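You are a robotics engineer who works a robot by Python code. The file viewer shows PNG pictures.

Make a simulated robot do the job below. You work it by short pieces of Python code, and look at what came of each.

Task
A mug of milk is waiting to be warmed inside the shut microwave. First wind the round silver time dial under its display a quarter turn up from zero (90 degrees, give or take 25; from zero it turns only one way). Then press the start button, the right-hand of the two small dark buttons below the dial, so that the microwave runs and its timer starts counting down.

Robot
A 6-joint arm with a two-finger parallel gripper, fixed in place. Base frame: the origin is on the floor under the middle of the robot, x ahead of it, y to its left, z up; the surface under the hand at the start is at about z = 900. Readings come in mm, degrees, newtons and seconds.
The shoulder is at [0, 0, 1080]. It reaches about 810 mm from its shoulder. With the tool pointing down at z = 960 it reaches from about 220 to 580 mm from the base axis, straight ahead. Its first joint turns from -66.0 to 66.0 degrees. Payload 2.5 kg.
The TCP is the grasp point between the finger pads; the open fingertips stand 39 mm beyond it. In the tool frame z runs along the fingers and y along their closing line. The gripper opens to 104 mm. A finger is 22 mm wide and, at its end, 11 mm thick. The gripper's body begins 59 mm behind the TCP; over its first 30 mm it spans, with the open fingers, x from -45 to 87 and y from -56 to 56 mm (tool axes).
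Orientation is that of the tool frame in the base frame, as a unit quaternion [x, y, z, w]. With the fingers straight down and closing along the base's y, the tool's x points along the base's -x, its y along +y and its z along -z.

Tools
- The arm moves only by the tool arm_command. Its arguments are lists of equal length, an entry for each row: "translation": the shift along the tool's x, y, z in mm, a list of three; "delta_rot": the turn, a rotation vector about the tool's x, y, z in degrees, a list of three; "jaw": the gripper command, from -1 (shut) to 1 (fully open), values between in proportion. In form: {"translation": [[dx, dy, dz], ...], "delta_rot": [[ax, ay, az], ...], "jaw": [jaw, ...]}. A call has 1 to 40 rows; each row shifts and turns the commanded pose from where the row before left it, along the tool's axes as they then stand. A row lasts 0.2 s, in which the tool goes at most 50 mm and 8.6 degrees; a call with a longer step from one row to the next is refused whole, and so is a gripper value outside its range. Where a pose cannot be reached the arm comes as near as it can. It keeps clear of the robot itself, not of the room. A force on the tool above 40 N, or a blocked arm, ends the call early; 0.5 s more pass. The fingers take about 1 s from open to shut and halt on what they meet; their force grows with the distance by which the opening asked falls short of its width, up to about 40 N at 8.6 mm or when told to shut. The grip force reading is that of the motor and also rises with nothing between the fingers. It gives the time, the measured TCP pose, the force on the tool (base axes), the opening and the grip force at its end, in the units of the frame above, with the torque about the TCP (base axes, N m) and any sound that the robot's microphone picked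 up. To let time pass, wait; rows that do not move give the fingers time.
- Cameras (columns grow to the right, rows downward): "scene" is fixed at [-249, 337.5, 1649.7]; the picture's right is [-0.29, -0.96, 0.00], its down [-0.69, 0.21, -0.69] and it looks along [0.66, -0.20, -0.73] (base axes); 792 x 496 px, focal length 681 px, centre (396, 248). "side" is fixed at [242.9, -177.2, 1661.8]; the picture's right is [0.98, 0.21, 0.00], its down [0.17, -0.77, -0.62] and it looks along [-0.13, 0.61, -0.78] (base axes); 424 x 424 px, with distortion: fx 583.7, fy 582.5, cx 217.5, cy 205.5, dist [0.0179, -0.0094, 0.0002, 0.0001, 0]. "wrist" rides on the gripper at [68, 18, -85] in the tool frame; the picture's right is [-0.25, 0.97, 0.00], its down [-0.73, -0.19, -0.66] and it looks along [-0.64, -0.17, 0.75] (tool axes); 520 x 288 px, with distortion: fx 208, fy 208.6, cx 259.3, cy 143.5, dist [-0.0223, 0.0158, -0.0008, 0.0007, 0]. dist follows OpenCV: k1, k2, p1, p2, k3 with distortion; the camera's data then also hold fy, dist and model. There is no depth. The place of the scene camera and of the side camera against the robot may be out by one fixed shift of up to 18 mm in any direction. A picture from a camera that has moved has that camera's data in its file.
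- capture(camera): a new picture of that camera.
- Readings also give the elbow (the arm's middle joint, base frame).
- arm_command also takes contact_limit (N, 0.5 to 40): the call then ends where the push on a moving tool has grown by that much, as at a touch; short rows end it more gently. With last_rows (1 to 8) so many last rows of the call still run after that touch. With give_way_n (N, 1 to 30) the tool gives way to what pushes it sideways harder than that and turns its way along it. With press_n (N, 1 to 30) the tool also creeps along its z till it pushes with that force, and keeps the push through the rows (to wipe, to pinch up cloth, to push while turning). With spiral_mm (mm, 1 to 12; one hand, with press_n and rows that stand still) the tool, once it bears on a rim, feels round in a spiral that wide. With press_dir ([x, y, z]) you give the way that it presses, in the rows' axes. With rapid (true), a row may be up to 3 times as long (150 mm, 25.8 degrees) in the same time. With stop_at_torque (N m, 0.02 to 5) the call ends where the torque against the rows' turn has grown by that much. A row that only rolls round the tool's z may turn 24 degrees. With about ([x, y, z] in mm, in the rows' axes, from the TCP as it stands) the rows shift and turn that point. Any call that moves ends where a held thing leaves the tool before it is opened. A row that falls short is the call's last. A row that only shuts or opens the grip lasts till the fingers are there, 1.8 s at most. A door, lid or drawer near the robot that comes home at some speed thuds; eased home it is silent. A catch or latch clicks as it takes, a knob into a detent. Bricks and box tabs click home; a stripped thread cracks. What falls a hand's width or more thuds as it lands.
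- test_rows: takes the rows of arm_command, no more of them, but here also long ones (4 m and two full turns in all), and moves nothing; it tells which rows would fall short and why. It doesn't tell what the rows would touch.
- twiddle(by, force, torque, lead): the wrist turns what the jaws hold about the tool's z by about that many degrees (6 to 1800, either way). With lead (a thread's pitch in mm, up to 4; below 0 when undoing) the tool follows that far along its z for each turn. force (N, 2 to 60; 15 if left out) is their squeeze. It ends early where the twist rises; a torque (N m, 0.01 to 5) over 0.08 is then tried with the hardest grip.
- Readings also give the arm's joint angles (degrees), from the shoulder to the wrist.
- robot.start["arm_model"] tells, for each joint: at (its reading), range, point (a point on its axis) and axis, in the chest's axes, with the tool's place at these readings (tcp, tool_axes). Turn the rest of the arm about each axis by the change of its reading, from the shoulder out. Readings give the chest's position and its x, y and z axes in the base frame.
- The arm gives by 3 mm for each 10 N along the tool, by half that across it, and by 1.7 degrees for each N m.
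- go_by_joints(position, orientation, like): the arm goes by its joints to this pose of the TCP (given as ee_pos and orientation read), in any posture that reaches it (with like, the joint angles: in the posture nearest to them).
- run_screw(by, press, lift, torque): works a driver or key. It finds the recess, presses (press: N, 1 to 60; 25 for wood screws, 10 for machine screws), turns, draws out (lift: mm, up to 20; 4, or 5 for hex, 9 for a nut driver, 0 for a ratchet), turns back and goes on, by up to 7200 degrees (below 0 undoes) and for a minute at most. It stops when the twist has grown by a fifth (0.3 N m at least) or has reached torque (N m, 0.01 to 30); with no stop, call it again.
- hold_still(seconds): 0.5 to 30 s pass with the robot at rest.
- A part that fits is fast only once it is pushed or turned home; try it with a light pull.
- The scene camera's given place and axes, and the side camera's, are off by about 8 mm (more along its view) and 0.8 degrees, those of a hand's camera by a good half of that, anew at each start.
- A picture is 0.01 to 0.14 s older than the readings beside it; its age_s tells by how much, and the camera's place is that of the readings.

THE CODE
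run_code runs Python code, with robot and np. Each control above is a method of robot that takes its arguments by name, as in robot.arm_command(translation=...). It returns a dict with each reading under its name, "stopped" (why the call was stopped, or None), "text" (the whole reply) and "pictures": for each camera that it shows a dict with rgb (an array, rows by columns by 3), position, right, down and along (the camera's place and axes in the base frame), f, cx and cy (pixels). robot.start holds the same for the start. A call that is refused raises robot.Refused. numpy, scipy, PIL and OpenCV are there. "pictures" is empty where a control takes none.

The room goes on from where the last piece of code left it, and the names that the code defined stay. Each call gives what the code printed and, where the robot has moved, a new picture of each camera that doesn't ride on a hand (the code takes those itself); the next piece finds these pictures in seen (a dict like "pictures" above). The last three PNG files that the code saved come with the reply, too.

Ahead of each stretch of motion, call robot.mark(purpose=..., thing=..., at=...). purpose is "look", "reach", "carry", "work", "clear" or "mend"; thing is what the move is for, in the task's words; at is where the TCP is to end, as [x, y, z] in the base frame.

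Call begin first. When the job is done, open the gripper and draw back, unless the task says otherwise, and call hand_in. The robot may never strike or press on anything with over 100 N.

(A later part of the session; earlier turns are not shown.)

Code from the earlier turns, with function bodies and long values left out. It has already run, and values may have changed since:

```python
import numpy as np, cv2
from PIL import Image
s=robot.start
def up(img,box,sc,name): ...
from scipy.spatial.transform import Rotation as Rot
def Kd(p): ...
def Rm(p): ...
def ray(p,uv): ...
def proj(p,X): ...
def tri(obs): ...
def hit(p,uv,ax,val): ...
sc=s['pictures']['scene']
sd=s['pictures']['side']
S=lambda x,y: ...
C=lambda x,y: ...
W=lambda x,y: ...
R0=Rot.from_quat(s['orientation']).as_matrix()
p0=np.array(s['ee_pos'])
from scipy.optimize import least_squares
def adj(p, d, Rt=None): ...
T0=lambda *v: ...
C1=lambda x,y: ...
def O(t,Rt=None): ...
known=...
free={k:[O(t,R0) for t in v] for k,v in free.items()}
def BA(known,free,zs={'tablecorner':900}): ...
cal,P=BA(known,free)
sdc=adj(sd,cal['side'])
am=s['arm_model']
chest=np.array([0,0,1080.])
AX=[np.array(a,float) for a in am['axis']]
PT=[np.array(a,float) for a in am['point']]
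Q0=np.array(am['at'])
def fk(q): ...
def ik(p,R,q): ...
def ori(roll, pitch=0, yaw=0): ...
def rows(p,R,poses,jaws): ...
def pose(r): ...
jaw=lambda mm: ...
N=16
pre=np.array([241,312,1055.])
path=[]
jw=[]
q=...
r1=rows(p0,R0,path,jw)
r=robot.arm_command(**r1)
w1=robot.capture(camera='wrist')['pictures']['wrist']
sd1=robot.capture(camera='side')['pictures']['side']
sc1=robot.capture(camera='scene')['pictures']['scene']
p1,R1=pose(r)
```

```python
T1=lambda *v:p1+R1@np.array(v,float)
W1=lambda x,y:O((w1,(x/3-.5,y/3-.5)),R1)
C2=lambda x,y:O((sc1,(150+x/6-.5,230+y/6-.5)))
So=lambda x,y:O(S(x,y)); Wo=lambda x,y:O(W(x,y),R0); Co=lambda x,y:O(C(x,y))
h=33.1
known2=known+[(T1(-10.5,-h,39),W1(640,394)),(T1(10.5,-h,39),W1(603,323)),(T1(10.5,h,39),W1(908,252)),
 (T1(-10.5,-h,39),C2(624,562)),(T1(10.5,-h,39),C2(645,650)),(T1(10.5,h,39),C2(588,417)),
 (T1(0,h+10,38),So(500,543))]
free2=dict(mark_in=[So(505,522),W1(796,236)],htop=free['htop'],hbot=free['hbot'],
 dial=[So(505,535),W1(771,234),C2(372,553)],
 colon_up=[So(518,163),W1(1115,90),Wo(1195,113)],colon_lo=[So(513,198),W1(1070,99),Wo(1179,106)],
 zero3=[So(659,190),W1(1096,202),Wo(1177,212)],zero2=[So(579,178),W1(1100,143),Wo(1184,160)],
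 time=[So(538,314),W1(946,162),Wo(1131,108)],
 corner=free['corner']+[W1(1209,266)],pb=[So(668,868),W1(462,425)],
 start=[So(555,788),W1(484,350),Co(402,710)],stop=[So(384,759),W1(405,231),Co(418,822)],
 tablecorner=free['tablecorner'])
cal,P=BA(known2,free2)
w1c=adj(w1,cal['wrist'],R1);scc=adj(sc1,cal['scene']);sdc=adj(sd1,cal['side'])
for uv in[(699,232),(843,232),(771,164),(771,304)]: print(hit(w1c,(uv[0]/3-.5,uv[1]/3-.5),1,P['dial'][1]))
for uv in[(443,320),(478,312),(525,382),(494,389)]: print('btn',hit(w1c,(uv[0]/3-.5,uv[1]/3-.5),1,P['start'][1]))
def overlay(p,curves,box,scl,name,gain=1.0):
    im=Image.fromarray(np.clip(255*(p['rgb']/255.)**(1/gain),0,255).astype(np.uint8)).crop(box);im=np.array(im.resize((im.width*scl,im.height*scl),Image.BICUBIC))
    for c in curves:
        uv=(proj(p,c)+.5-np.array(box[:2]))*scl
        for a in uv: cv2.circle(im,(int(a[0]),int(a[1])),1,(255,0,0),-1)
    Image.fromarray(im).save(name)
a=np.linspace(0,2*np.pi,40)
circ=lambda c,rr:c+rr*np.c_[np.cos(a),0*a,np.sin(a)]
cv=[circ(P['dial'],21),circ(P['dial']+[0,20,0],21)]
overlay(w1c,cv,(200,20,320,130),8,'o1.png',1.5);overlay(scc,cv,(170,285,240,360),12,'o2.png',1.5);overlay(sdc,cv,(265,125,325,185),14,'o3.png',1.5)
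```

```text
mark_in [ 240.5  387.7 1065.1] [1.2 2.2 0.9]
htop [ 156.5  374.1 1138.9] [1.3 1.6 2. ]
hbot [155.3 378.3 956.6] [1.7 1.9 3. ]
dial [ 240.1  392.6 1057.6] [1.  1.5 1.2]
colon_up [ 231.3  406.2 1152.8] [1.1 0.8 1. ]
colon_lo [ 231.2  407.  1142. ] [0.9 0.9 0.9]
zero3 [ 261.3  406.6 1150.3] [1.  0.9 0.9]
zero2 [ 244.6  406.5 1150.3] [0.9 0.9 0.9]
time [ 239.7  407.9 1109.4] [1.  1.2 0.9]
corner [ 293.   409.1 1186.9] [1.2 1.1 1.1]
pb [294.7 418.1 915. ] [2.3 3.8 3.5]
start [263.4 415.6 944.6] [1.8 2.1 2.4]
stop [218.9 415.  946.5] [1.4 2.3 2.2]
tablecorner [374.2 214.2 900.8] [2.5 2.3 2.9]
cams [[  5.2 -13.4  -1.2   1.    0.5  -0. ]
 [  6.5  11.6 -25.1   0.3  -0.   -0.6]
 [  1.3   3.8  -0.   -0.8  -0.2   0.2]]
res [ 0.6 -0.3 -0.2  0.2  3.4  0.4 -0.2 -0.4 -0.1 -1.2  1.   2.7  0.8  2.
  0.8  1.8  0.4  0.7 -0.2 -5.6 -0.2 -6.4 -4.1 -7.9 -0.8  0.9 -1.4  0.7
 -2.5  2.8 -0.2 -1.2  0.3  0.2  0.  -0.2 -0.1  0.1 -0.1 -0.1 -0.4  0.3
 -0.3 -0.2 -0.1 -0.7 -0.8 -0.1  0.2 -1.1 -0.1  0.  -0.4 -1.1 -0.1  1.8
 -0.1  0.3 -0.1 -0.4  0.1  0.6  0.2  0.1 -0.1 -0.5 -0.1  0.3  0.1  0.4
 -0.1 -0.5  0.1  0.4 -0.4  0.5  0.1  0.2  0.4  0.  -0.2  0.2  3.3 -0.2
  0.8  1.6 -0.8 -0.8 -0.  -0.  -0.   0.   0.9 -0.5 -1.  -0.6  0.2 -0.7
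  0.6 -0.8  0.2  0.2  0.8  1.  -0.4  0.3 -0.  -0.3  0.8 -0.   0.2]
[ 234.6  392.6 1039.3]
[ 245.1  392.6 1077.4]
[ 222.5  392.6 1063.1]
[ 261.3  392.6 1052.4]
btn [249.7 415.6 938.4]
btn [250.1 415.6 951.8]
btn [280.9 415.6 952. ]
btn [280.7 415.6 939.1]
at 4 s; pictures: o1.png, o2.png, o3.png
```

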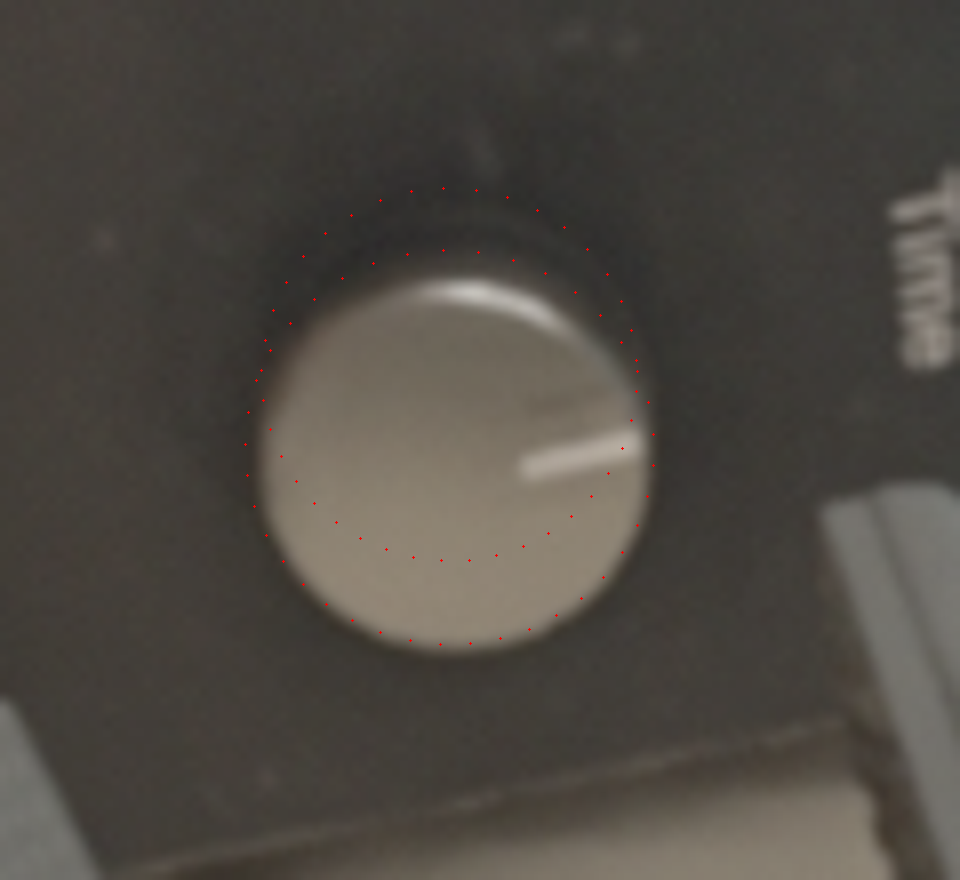

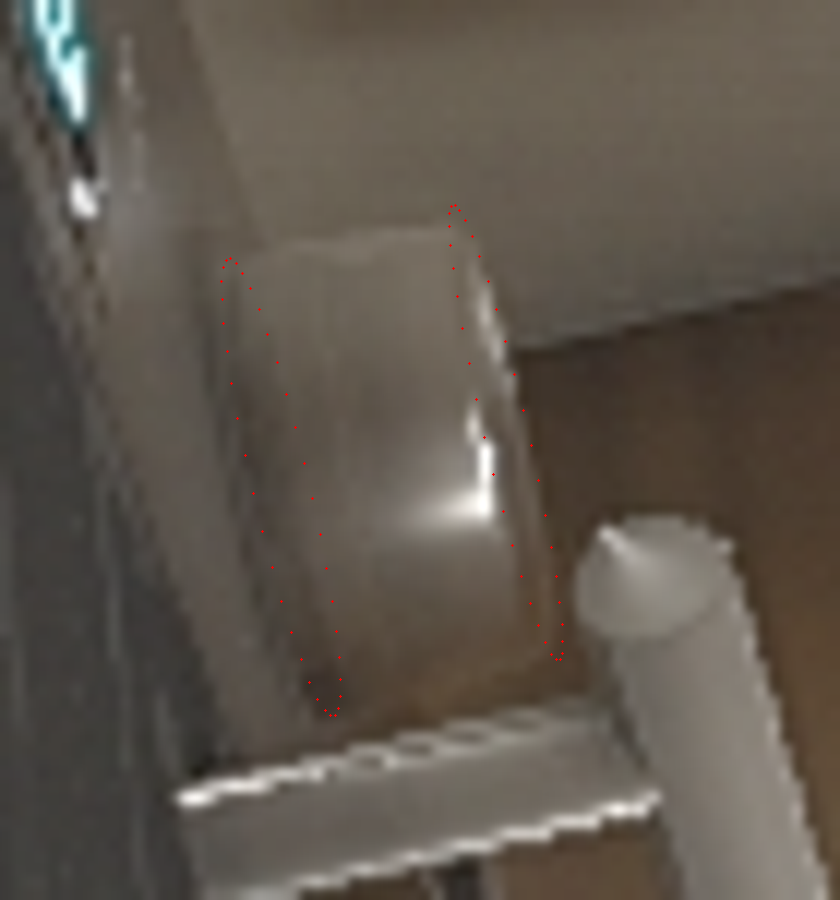

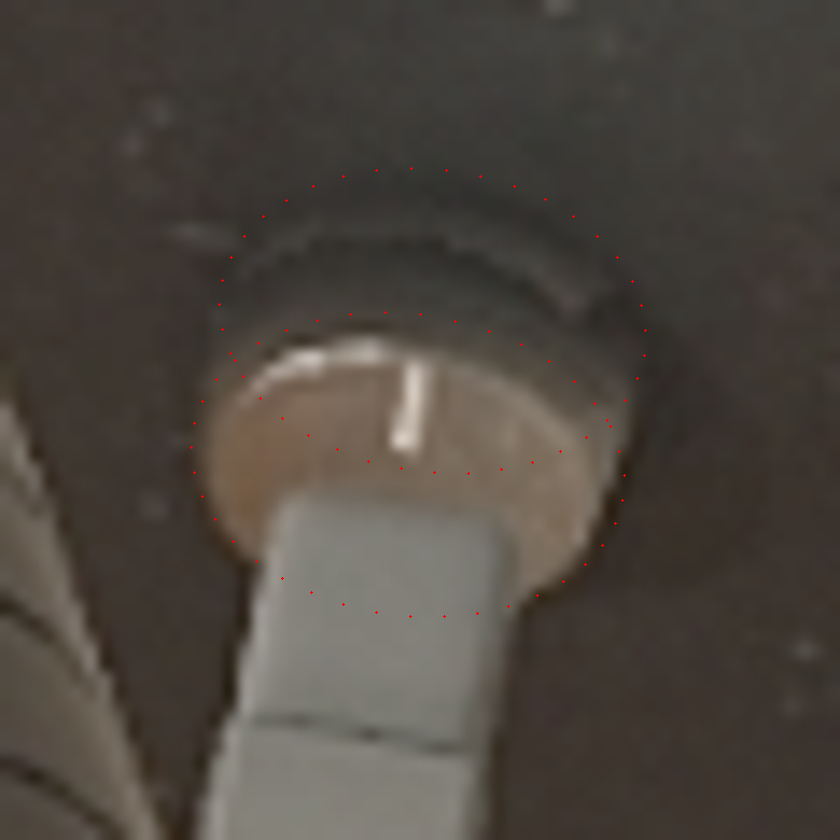

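```python
def BA2(kn,free,extra,nE):
    # kn: list of (p,R,local,o,index of dz or None)
    names=list(free); idx={'scene':0,'side':6,'wrist':12}; n0=18+nE
    X0=[tri([(o[1],o[2]) for o in free[n]])[0] for n in names]
    def res(x,verbose=False):
        r=[];E=x[18:n0];PP={n:x[n0+3*i:n0+3+3*i] for i,n in enumerate(names)}
        for n,sp,sr in(('scene',10,.6),('side',10,.6),('wrist',3.5,.35)):
            d=x[idx[n]:idx[n]+6]; r+=list(d[:3]/sp)+list(d[3:]/sr)
        def e(X,o): return proj(adj(o[1],x[idx[o[0]]:idx[o[0]]+6],o[3]),X)[0]-o[2]
        for p,R,l,o,k in kn:
            ee=e(p+R@(np.array(l,float)+[0,0,0 if k is None else E[k]]),o); r+=list(ee)
            if verbose: print(' k',o[0],l,ee)
        for n in names:
            ee=[e(PP[n],o) for o in free[n]]; r+=list(np.ravel(ee))
            if verbose: print(n,PP[n],np.ravel(ee))
        r+=extra(PP,E)
        return np.array(r)
    f=least_squares(res,np.r_[np.zeros(n0),np.ravel(X0)],loss='soft_l1')
    res(f.x,True);print('cams',f.x[:18].reshape(3,6),'E',f.x[18:n0],'cost',f.cost)
    return {n:f.x[i:i+6] for n,i in idx.items()},{n:f.x[n0+3*i:n0+3+3*i] for i,n in enumerate(names)},f.x[18:n0]
kn=[(p0,R0,tuple(np.round(R0.T@(X-p0),1).tolist()),o,None) for X,o in known]+[(p1,R1,tuple(np.round(R1.T@(X-p1),1).tolist()),o,0) for X,o in known2[len(known):]]
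free2['dial']=[So(505,535),W1(771,231),C2(372,556)]
def extra(P,E):
    return [(P['tablecorner'][2]-900)/4,(P['time'][1]-P['pb'][1])/1.5,(P['time'][1]-P['corner'][1])/2,(P['start'][2]-P['stop'][2])/.7,(P['start'][1]-P['stop'][1])/.7,
      (P['htop'][0]-P['hbot'][0])/1,(P['htop'][1]-P['hbot'][1])/1,(P['dial'][1]-P['mark_in'][1])/1,(P['dial'][0]-P['mark_in'][0])/1,((P['start'][0]+P['stop'][0])/2-P['dial'][0])/1.5,(P['pb'][0]-P['corner'][0])/1.5]
cal,P,E=BA2(kn,free2,extra,1)
w1c=adj(w1,cal['wrist'],R1);scc=adj(sc1,cal['scene']);sdc=adj(sd1,cal['side'])
for uv in[(699,232),(843,232),(771,160),(771,304)]: print(hit(w1c,(uv[0]/3-.5,uv[1]/3-.5),1,P['dial'][1]))
for uv in[(443,320),(478,312),(525,382),(494,389)]: print('btn',hit(w1c,(uv[0]/3-.5,uv[1]/3-.5),1,P['start'][1]))
cv=[circ(P['dial'],20),circ(np.array([P['dial'][0],P['time'][1],P['dial'][2]]),20)]
overlay(w1c,cv,(200,20,320,130),8,'o1.png',1.5);overlay(scc,cv,(170,285,240,360),12,'o2.png',1.5);overlay(sdc,cv,(265,125,325,185),14,'o3.png',1.5)
```

```text
k side (10.5, -62.0, 38.0) [ 0.9 -0.6]
 k side (-10.5, -62.0, 38.0) [-0.2 -0.2]
 k scene (10.5, 52.0, 39.0) [ 0.7 -0.4]
 k scene (10.5, -52.0, 39.0) [-0.7  0.6]
 k scene (-10.5, -52.0, 39.0) [-0.6 -0.5]
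 k wrist (-10.5, -52.0, 39.0) [2.8 0.6]
 k wrist (10.5, -52.0, 39.0) [ 3. -0.]
 k wrist (-10.5, 52.0, 39.0) [1.3 1.6]
 k wrist (10.5, 52.0, 39.0) [1.1 0.7]
 k wrist (-10.5, -33.1, 39.0) [-0.7 -0.1]
 k wrist (10.5, -33.1, 39.0) [-1.1 -1.2]
 k wrist (10.5, 33.1, 39.0) [-1. -2.]
 k scene (-10.5, -33.1, 39.0) [0.6 0.4]
 k scene (10.5, -33.1, 39.0) [0.1 0.4]
 k scene (10.5, 33.1, 39.0) [0.5 1.7]
 k side (-0.0, 43.1, 38.0) [0.1 1.8]
mark_in [ 239.   385.2 1063.8] [ 0.3 -0.4 -0.4 -0.9]
htop [ 154.7  368.8 1140.8] [-0.5  0.   0.  -0. ]
hbot [154.4 368.7 960.2] [ 0.2  0.2 -0.3 -0.1]
dial [ 238.   385.9 1057.4] [-0.8  0.1 -0.   1.2 -0.1 -0.8]
colon_up [ 230.2  405.2 1151. ] [ 0.  -0.1 -0.4 -1.  -0.2  1.1]
colon_lo [ 230.2  405.8 1140.3] [ 0.1  0.2 -0.  -0.2  0.   0.2]
zero3 [ 260.5  405.6 1148.8] [ 0.4 -0.2  0.  -0.1 -0.2 -0.2]
zero2 [ 243.6  405.4 1148.7] [ 0.3  0.2  0.  -0.1 -0.  -0.1]
time [ 238.8  406.5 1107.6] [ 0.1  0.  -0.1  0.3  0.7 -0.3]
corner [ 291.4  407.8 1185.3] [-1.1  0.5 -0.2 -0.6 -0.3  0.5 -0.2 -0.4]
pb [291.2 407.2 919. ] [-0.7 -0.1  0.1  0.8]
start [259.9 404.9 948.7] [ 0.  -0.7 -0.3 -0.5  0.2 -1.1]
stop [217.  404.9 948.9] [ 0.7 -0.4 -0.1  0.2  0.4  1.1]
tablecorner [373.9 206.3 902.6] [-0.2  0.4 -0.6  0.2 -0.2  0.3]
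cams [[ 13.5  -5.3  -8.3  -0.4   0.6  -0. ]
 [ 11.1  12.1 -13.8  -0.5   0.2  -0.2]
 [  1.7   4.8  -1.8   0.1  -0.1  -0.1]] E [-9.] cost 26.864096711520954
[ 232.4  385.9 1039.1]
[ 242.1  385.9 1076.2]
[ 219.4  385.9 1062.5]
[ 258.1  385.9 1052. ]
btn [246.6 404.9 942. ]
btn [246.9 404.9 955. ]
btn [276.5 404.9 955.4]
btn [276.4 404.9 942.9]
at 4 s; pictures: o1.png, o2.png, o3.png
```

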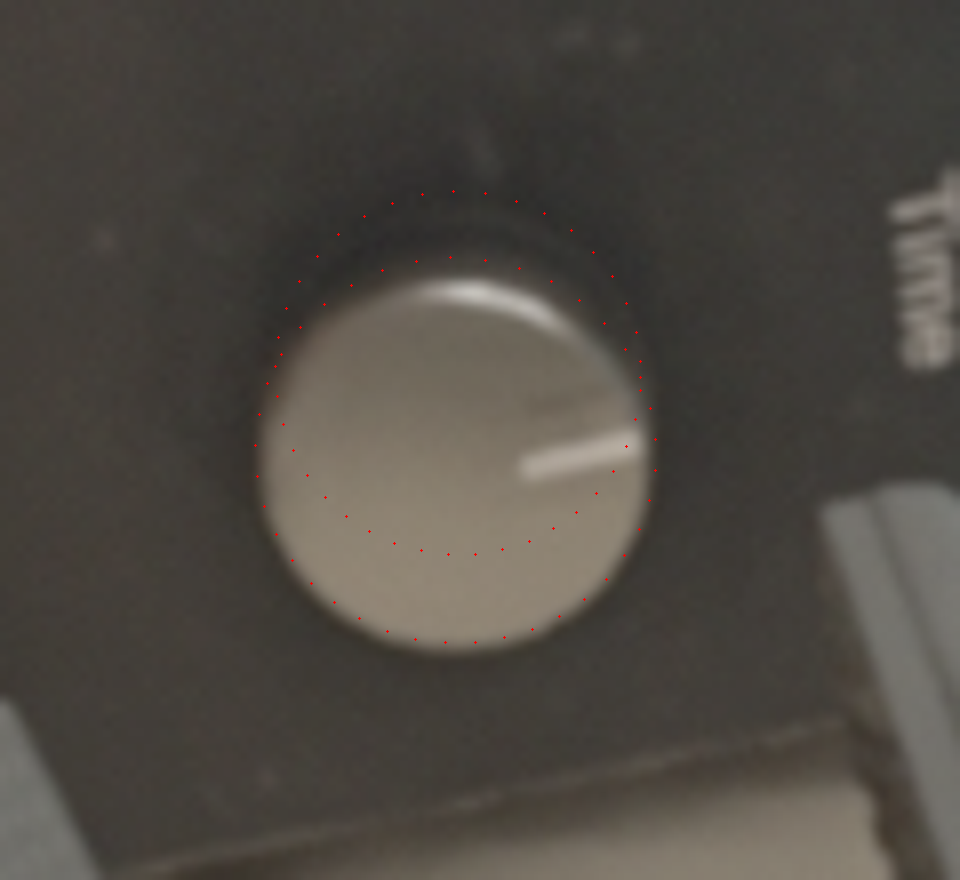

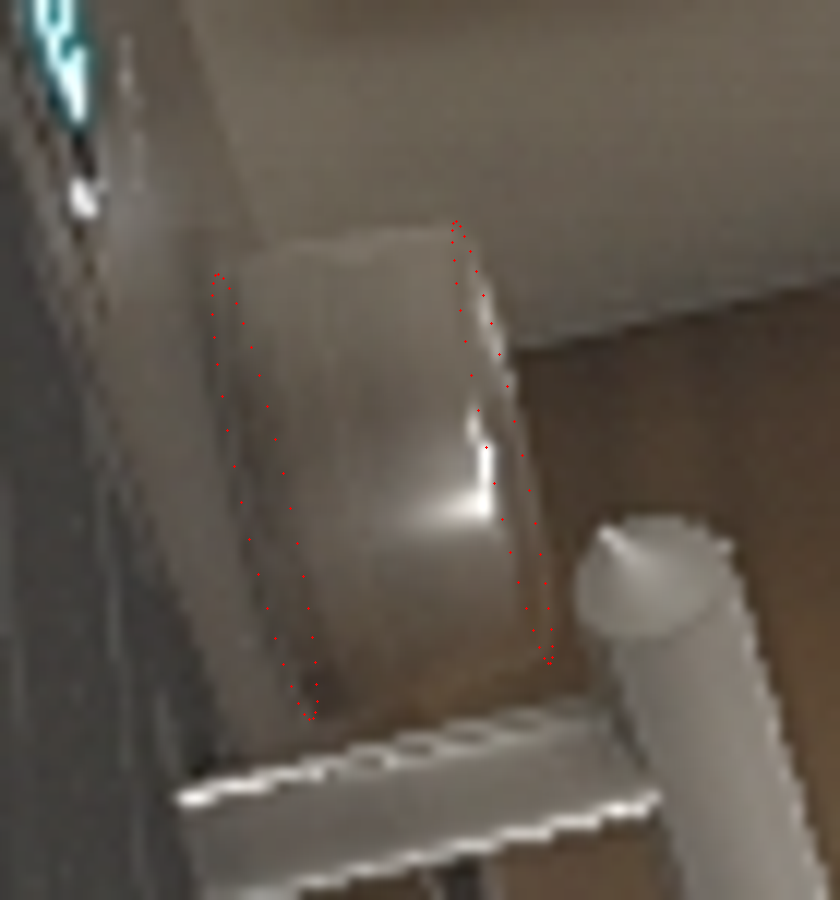

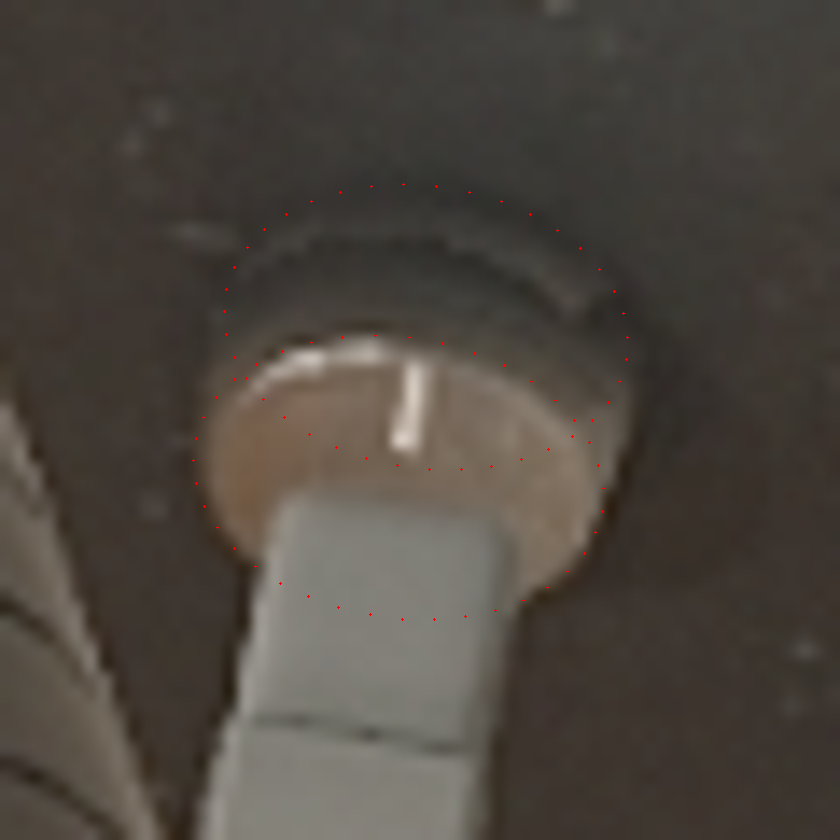

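```python
tgt=np.array([238.8,375,1057.2])
N=10;path=[];jw=[]
for i in range(1,N+1):
    u=i/N;l=min(1,2*u)
    p=np.array([p1[0]+(tgt[0]-p1[0])*l,p1[1]+(tgt[1]-p1[1])*u,p1[2]+(tgt[2]-p1[2])*l])
    path.append((p,R1));jw.append(jaw(66+(53-66)*l))
r=robot.arm_command(**rows(p1,R1,path,jw),contact_limit=6)
print(r['text'])
p2,R2=pose(r)
w2=robot.capture(camera='wrist')['pictures']['wrist']
sd2=robot.capture(camera='side')['pictures']['side'];sc2=robot.capture(camera='scene')['pictures']['scene']
up(w2['rgb'],(130,0,390,200),5,'w2.png')
up(sd2['rgb'],(240,70,360,230),6,'side2.png')
up(sc2['rgb'],(160,260,280,380),9,'scene2.png')
```

```text
clock: 6.5
ee_pos: [239.6, 373.3, 1057.0]
orientation: [0.001, 0.707, 0.707, 0.0]
force: [-0.3, -0.2, -0.3]
wrist_torque: [0.0, 0.04, -0.03]
opening: 53.2
finger_force: 0.1
joint angles: [-34.5, 38.6, 0.0, 133.9, 92.0, 103.6, -116.2]
elbow: [187.9, 128.0, 1321.5]
joints allow a turn about the tool's z of: [280.0, -50.0]
chest position: [-0.1, -0.4, 1079.6]
chest axes: [[1.0, 0.0, 0.0], [0.0, 1.0, 0.0], [0.0, 0.0, 1.0]]
at 6 s; pictures: scene, side, w2.png, side2.png, scene2.png
```

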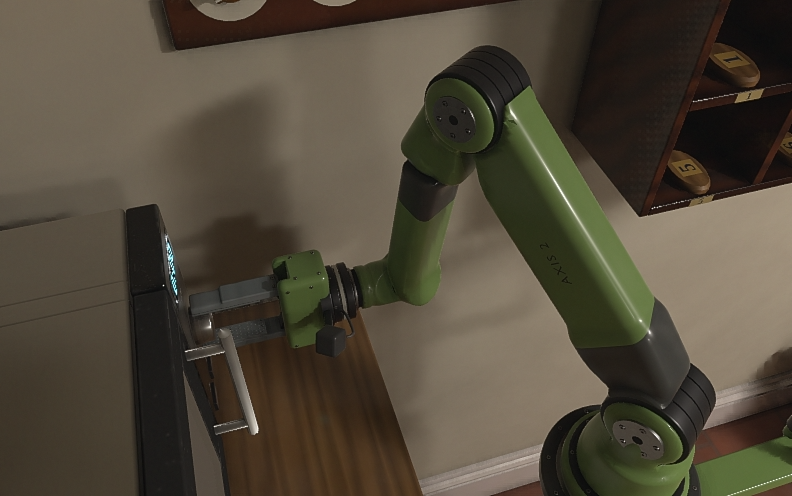

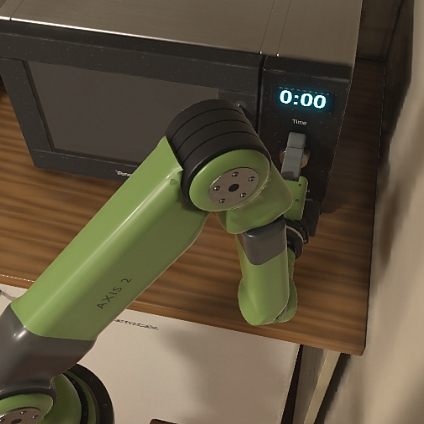

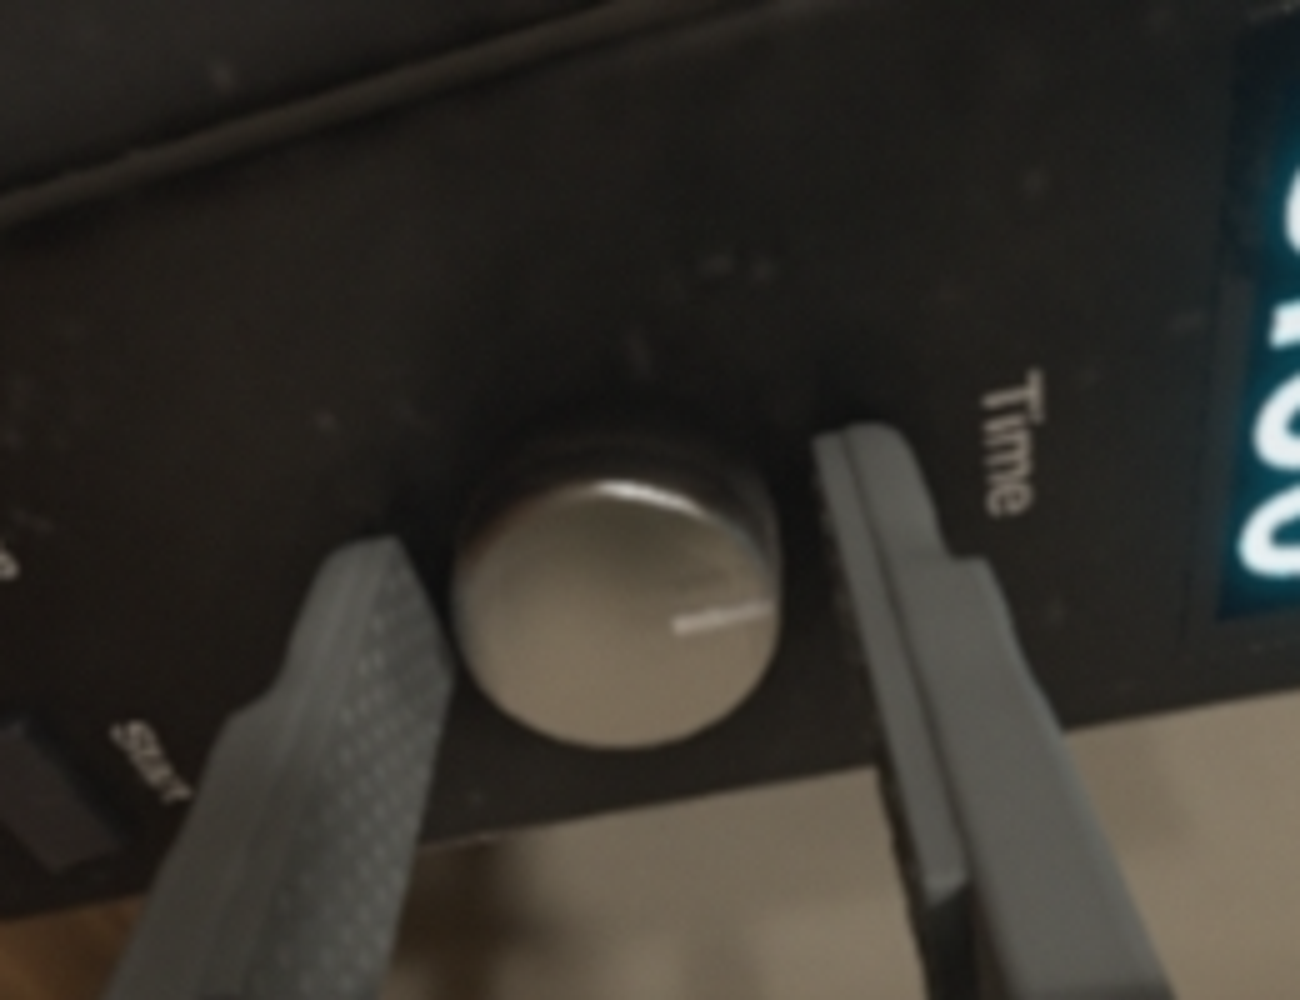

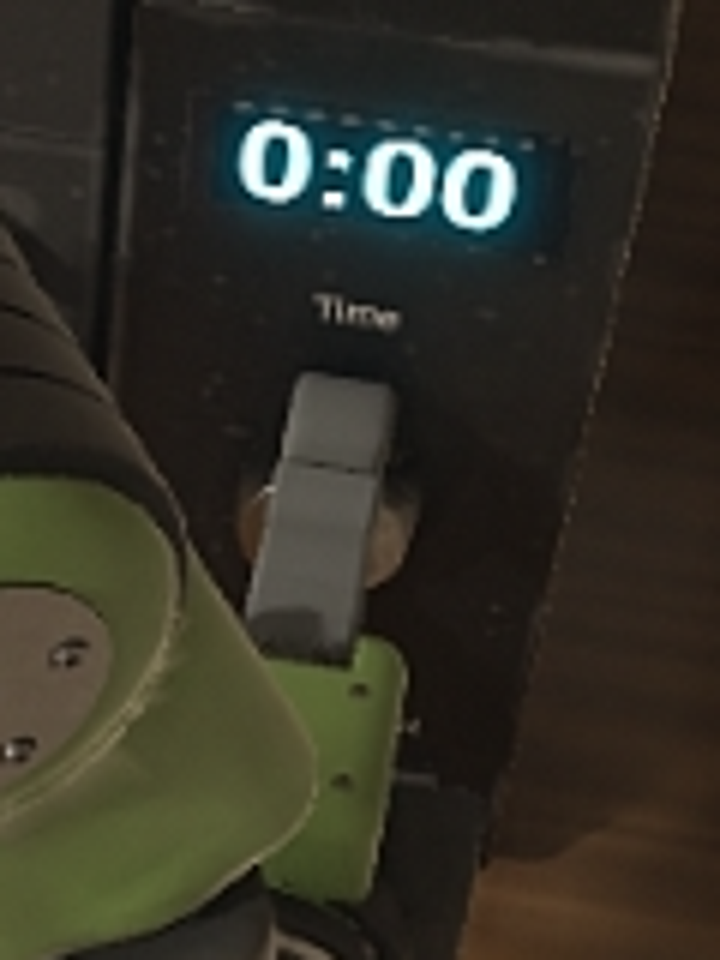

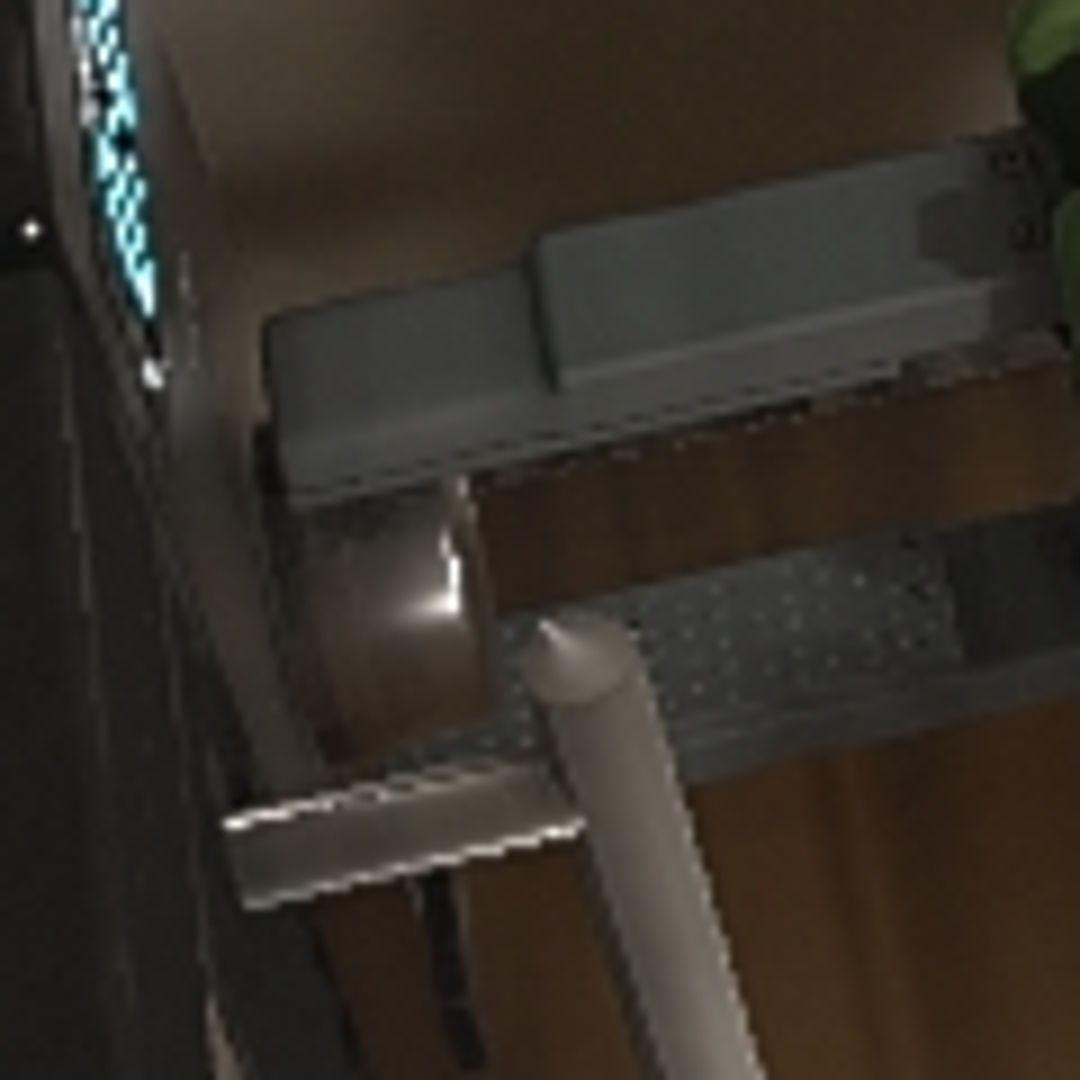

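```python
W2=lambda x,y:O((w2,(130+x/5-.5,y/5-.5)),R2)
C3=lambda x,y:O((sc2,(160+x/9-.5,260+y/9-.5)))
S2=lambda x,y:O((sd2,(240+x/6-.5,70+y/6-.5)))
h=26.6
kn3=kn+[(p2,R2,(-10.5,-h,39),W2(455,665),1),(p2,R2,(10.5,-h,39),W2(397,536),1),(p2,R2,(10.5,h,39),W2(812,437),1),(p2,R2,(10.5,h,39),C3(290,508),1),(p2,R2,(0,h+10,38),S2(347,374),1)]
free3={k:list(v) for k,v in free2.items()}
free3['mark_in'].append(W2(675,627));free3['time'].append(W2(1010,445))
cal,P,E=BA2(kn3,free3,extra,2)
w2c=adj(w2,cal['wrist'],R2);w1c=adj(w1,cal['wrist'],R1)
edge=[(452,600),(470,662),(520,718),(570,742),(620,749),(680,738),(735,705),(770,655),(780,610)]
for yy in (P['mark_in'][1]+1,P['mark_in'][1]+2.5):
    XY=np.array([hit(w2c,(130+x/5-.5,y/5-.5),1,yy) for x,y in edge])[:,[0,2]]
    f=least_squares(lambda c:np.linalg.norm(XY-c[:2],axis=1)-c[2],[239,1057,20]);print(yy,f.x,f.fun)
print(p2)
```

```text
k side (10.5, -62.0, 38.0) [ 0.8 -0.6]
 k side (-10.5, -62.0, 38.0) [-0.2 -0.2]
 k scene (10.5, 52.0, 39.0) [ 0.8 -0.4]
 k scene (10.5, -52.0, 39.0) [-0.7  0.5]
 k scene (-10.5, -52.0, 39.0) [-0.6 -0.5]
 k wrist (-10.5, -52.0, 39.0) [1.6 0.5]
 k wrist (10.5, -52.0, 39.0) [ 1.7 -0.3]
 k wrist (-10.5, 52.0, 39.0) [0.9 1.3]
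 k wrist (10.5, 52.0, 39.0) [0.6 0.1]
 k wrist (-10.5, -33.1, 39.0) [-1.8 -0.4]
 k wrist (10.5, -33.1, 39.0) [-2.4 -1.7]
 k wrist (10.5, 33.1, 39.0) [-1.8 -2.7]
 k scene (-10.5, -33.1, 39.0) [0.7 0.4]
 k scene (10.5, -33.1, 39.0) [0.2 0.4]
 k scene (10.5, 33.1, 39.0) [0.6 1.7]
 k side (-0.0, 43.1, 38.0) [-0.1  1.8]
 k wrist (-10.5, -26.6, 39) [ 1.3 -0.3]
 k wrist (10.5, -26.6, 39) [1.  0.6]
 k wrist (10.5, 26.6, 39) [-0.  1.]
 k scene (10.5, 26.6, 39) [-0.4  0.5]
 k side (0, 36.6, 38) [0.7 0.4]
mark_in [ 239.3  385.4 1064. ] [ 0.3 -0.4 -0.7 -1.   0.2  0. ]
htop [ 154.9  369.2 1140.6] [-0.6  0.1 -0.1 -0.1]
hbot [154.6 369.2 960.2] [ 0.1  0.4 -0.3 -0.2]
dial [ 238.3  386.1 1057.9] [-0.7  0.  -0.1  1.1 -0.  -1.2]
colon_up [ 230.5  405.2 1151.2] [ 0.1 -0.1 -0.4 -1.1 -0.2  1.2]
colon_lo [ 230.6  405.8 1140.5] [ 0.2  0.2 -0.1 -0.3  0.   0.3]
zero3 [ 260.7  405.6 1148.9] [ 0.3 -0.2 -0.  -0.1 -0.2 -0.1]
zero2 [ 243.9  405.4 1148.8] [ 0.3  0.2  0.  -0.2 -0.   0. ]
time [ 238.8  406.9 1107.8] [-0.1 -0.2 -0.3 -0.3  1.1 -0.6  0.2  1.2]
corner [ 291.7  407.9 1185.3] [-1.1  0.5 -0.1 -0.5 -0.1  0.6 -0.3 -0.3]
pb [291.6 407.5 919.7] [-0.7 -0.2  0.1  0.9]
start [260.3 405.3 949.2] [ 0.  -0.8 -0.4 -0.6  0.2 -1.4]
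stop [217.5 405.4 949.4] [ 0.7 -0.5 -0.2  0.1  0.4  0.7]
tablecorner [373.8 206.7 902.8] [-0.2  0.4 -0.6  0.2 -0.2  0.5]
cams [[ 12.8  -5.3  -8.2  -0.4   0.6  -0.1]
 [ 10.3  12.1 -15.2  -0.4   0.2  -0.3]
 [  0.6   5.3  -1.3   0.1   0.   -0. ]] E [-8.7 -9.6] cost 31.35626844670816
386.3806064168728 [ 238.4 1057.    19.1] [ 0.3 -0.4 -0.2  0.2  0.3  0.1 -0.2 -0.2  0.2]
387.8806064168728 [ 239.4 1056.7   19.4] [ 0.3 -0.5 -0.2  0.2  0.3  0.1 -0.2 -0.2  0.2]
[ 239.6  373.3 1057. ]
at 6 s; pictures: none, as the robot has not moved
```

```python
robot.mark(purpose='work',thing='time dial',at=[239,373,1057])
g=jaw(33.5)
r=robot.arm_command(translation=[[0,0,0]]*2,delta_rot=[[0,0,0]]*2,jaw=[g]*2)
print(r['text'])
if 33.8<r['opening']<43 and np.linalg.norm(r['force'])<15:
    st=[3,5,7]+[7.5]*8+[7,5,3]
    r=robot.arm_command(translation=[[0,0,0]]*len(st),delta_rot=[[0,0,a_] for a_ in st],jaw=[g]*len(st),stop_at_torque=0.35)
    print(sum(st),r['stopped'],r['text'])
p3,R3=pose(r)
w3=robot.capture(camera='wrist')['pictures']['wrist']
sd3=robot.capture(camera='side')['pictures']['side'];sc3=robot.capture(camera='scene')['pictures']['scene']
up(w3['rgb'],(0,0,520,288),3,'w3.png')
up(sd3['rgb'],(240,70,360,230),6,'side3.png')
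```

```text
clock: 7.5
ee_pos: [239.5, 373.5, 1057.0]
orientation: [0.001, 0.707, 0.707, 0.0]
force: [0.0, -0.7, -0.3]
mean force: [-0.21, 0.24, -0.07]
wrist_torque: [0.0, -0.03, -0.02]
opening: 41.3
finger_force: 31.0
joint angles: [-34.6, 38.6, 0.0, 133.9, 92.0, 103.6, -116.2]
elbow: [187.9, 128.0, 1321.5]
joints allow a turn about the tool's z of: [280.0, -50.0]
chest position: [-0.1, -0.4, 1079.6]
chest axes: [[1.0, 0.0, 0.0], [0.0, 1.0, 0.0], [0.0, 0.0, 1.0]]
90.0 None clock: 10.8
ee_pos: [239.5, 373.5, 1056.9]
orientation: [0.502, 0.499, 0.499, -0.501]
force: [-4.3, -2.5, 0.5]
wrist_torque: [-0.01, -0.04, -0.04]
opening: 41.3
finger_force: 31.4
joint angles: [-34.5, 38.6, 0.0, 133.8, 91.9, 103.4, -25.8]
elbow: [187.9, 128.0, 1321.5]
joints allow a turn about the tool's z of: [190.0, -140.0]
chest position: [-0.2, -0.4, 1079.6]
chest axes: [[1.0, 0.0, 0.0001], [0.0, 1.0, 0.0], [-0.0001, 0.0, 1.0]]
heard: click, click, click
at 11 s; pictures: scene, side, w3.png, side3.png
```

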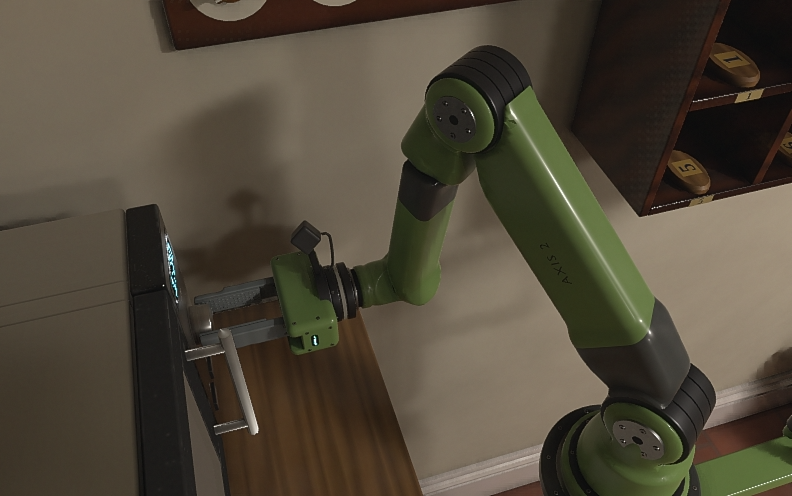

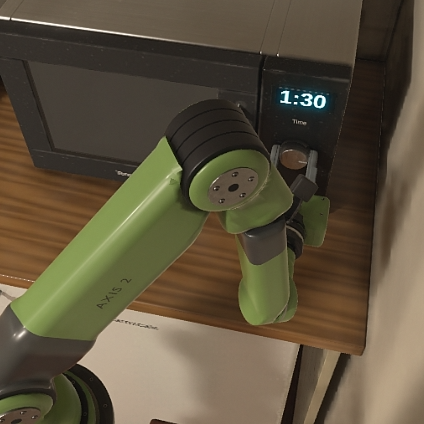

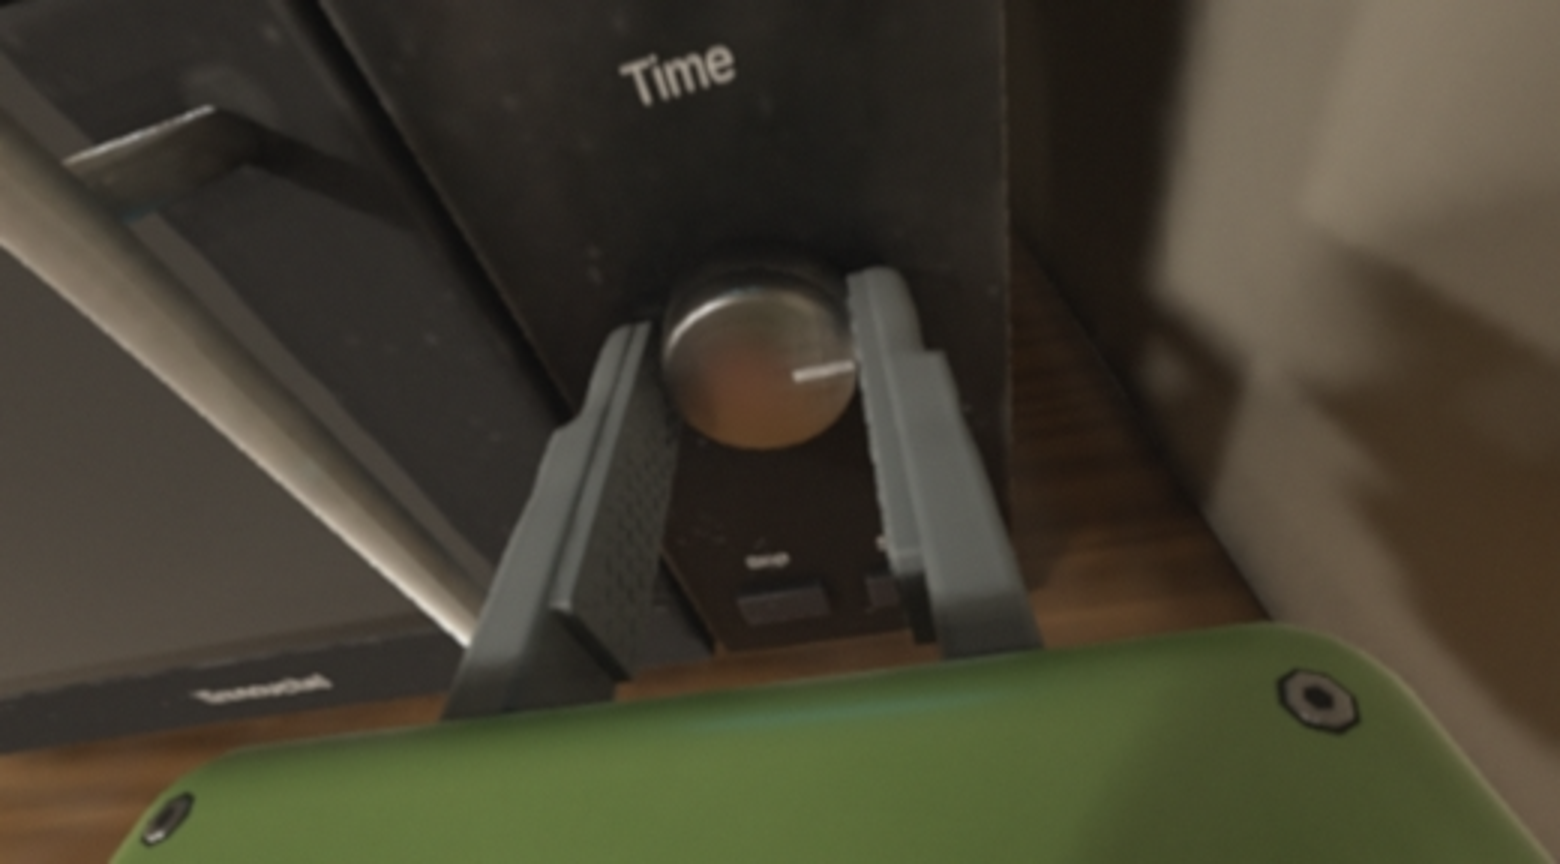

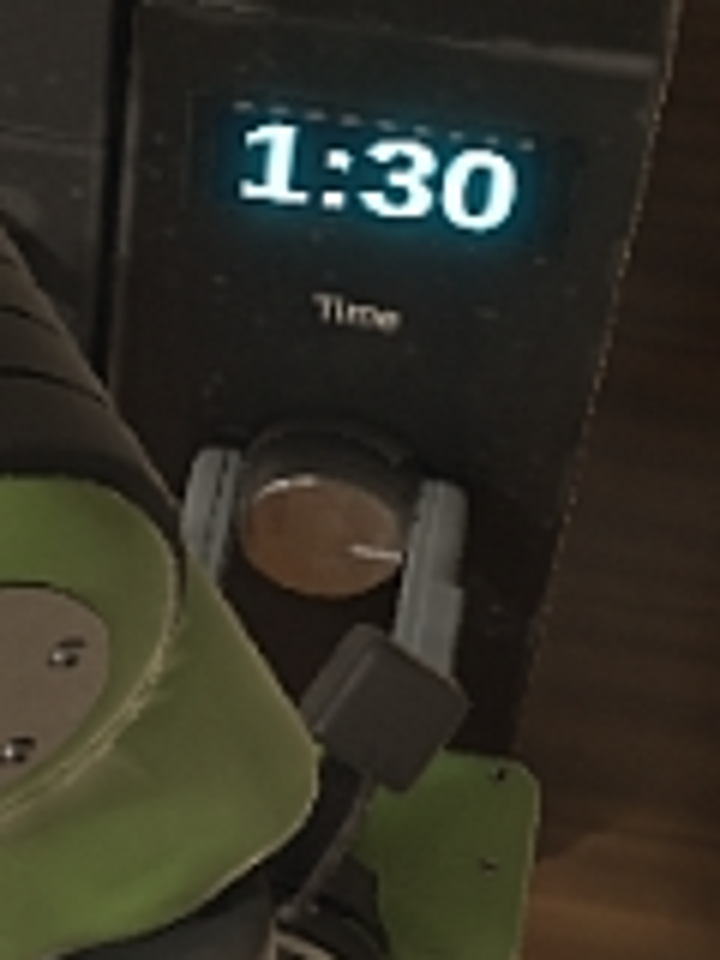

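```python
back=np.array([239.5,347,1057.])
pb0=np.array([260.5,364,946.5]);Rb=ori(0,20)
N=10;path2=[];jw2=[]
for i in range(1,N+1):
    u=i/N;e=0.4*u+0.6*(3*u*u-2*u**3)
    ctrl=np.array([252,338,975.])
    path2.append(((1-e)**2*back+2*e*(1-e)*ctrl+e*e*pb0,ori(0,20*e)));jw2.append(jaw(53*max(0,1-u*1.4)))
path1=[(p3,R3)]+[(p3+(back-p3)*u,R3) for u in(0,.2,.6,1)]
t=robot.test_rows(**rows(p3,R3,path1+path2,[jaw(53)]*5+jw2))['text'];print(t)
if 'every row is in reach' in t:
    robot.mark(purpose='clear',thing='time dial',at=back.tolist())
    r=robot.arm_command(**rows(p3,R3,path1,[jaw(53)]*5));print(r['text'])
    if r['stopped'] is None:
        pa,Ra=pose(r)
        robot.mark(purpose='reach',thing='start button',at=pb0.tolist())
        r=robot.arm_command(**rows(pa,Ra,path2,jw2));print(r['text'])
p4,R4=pose(r)
w4=robot.capture(camera='wrist')['pictures']['wrist']
sd4=robot.capture(camera='side')['pictures']['side'];sc4=robot.capture(camera='scene')['pictures']['scene']
overlay(w4,[],(130,0,390,200),5,'w4.png',1.4)
overlay(sd4,[],(240,70,360,260),6,'side4.png',1.4)
overlay(sc4,[],(180,320,300,440),9,'scene4.png',1.4)
```

```text
every row is in reach
clock: 12.8
ee_pos: [238.4, 347.8, 1056.7]
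orientation: [0.502, 0.501, 0.499, -0.498]
force: [0.1, -0.6, -0.4]
wrist_torque: [0.0, 0.01, 0.01]
opening: 52.4
finger_force: 0.0
joint angles: [-30.2, 37.9, 0.0, 136.7, 86.8, 105.3, -28.6]
elbow: [194.1, 111.7, 1323.4]
joints allow a turn about the tool's z of: [200.0, -140.0]
chest position: [-0.1, -0.4, 1079.6]
chest axes: [[1.0, 0.0, 0.0], [0.0, 1.0, 0.0], [0.0, 0.0, 1.0]]
clock: 15.0
ee_pos: [263.4, 363.4, 946.6]
orientation: [0.575, 0.581, 0.406, -0.408]
force: [-0.4, 0.6, 0.2]
wrist_torque: [0.02, -0.01, -0.02]
opening: 0.0
finger_force: 38.8
joint angles: [-32.2, 47.4, 0.0, 127.8, 97.4, 80.3, -18.6]
elbow: [220.5, 140.6, 1282.4]
joints allow a turn about the tool's z of: [190.0, -150.0]
chest position: [-0.1, -0.4, 1079.6]
chest axes: [[1.0, 0.0, 0.0], [0.0, 1.0, 0.0], [0.0, 0.0, 1.0]]
at 15 s; pictures: scene, side, w4.png, side4.png, scene4.png
```

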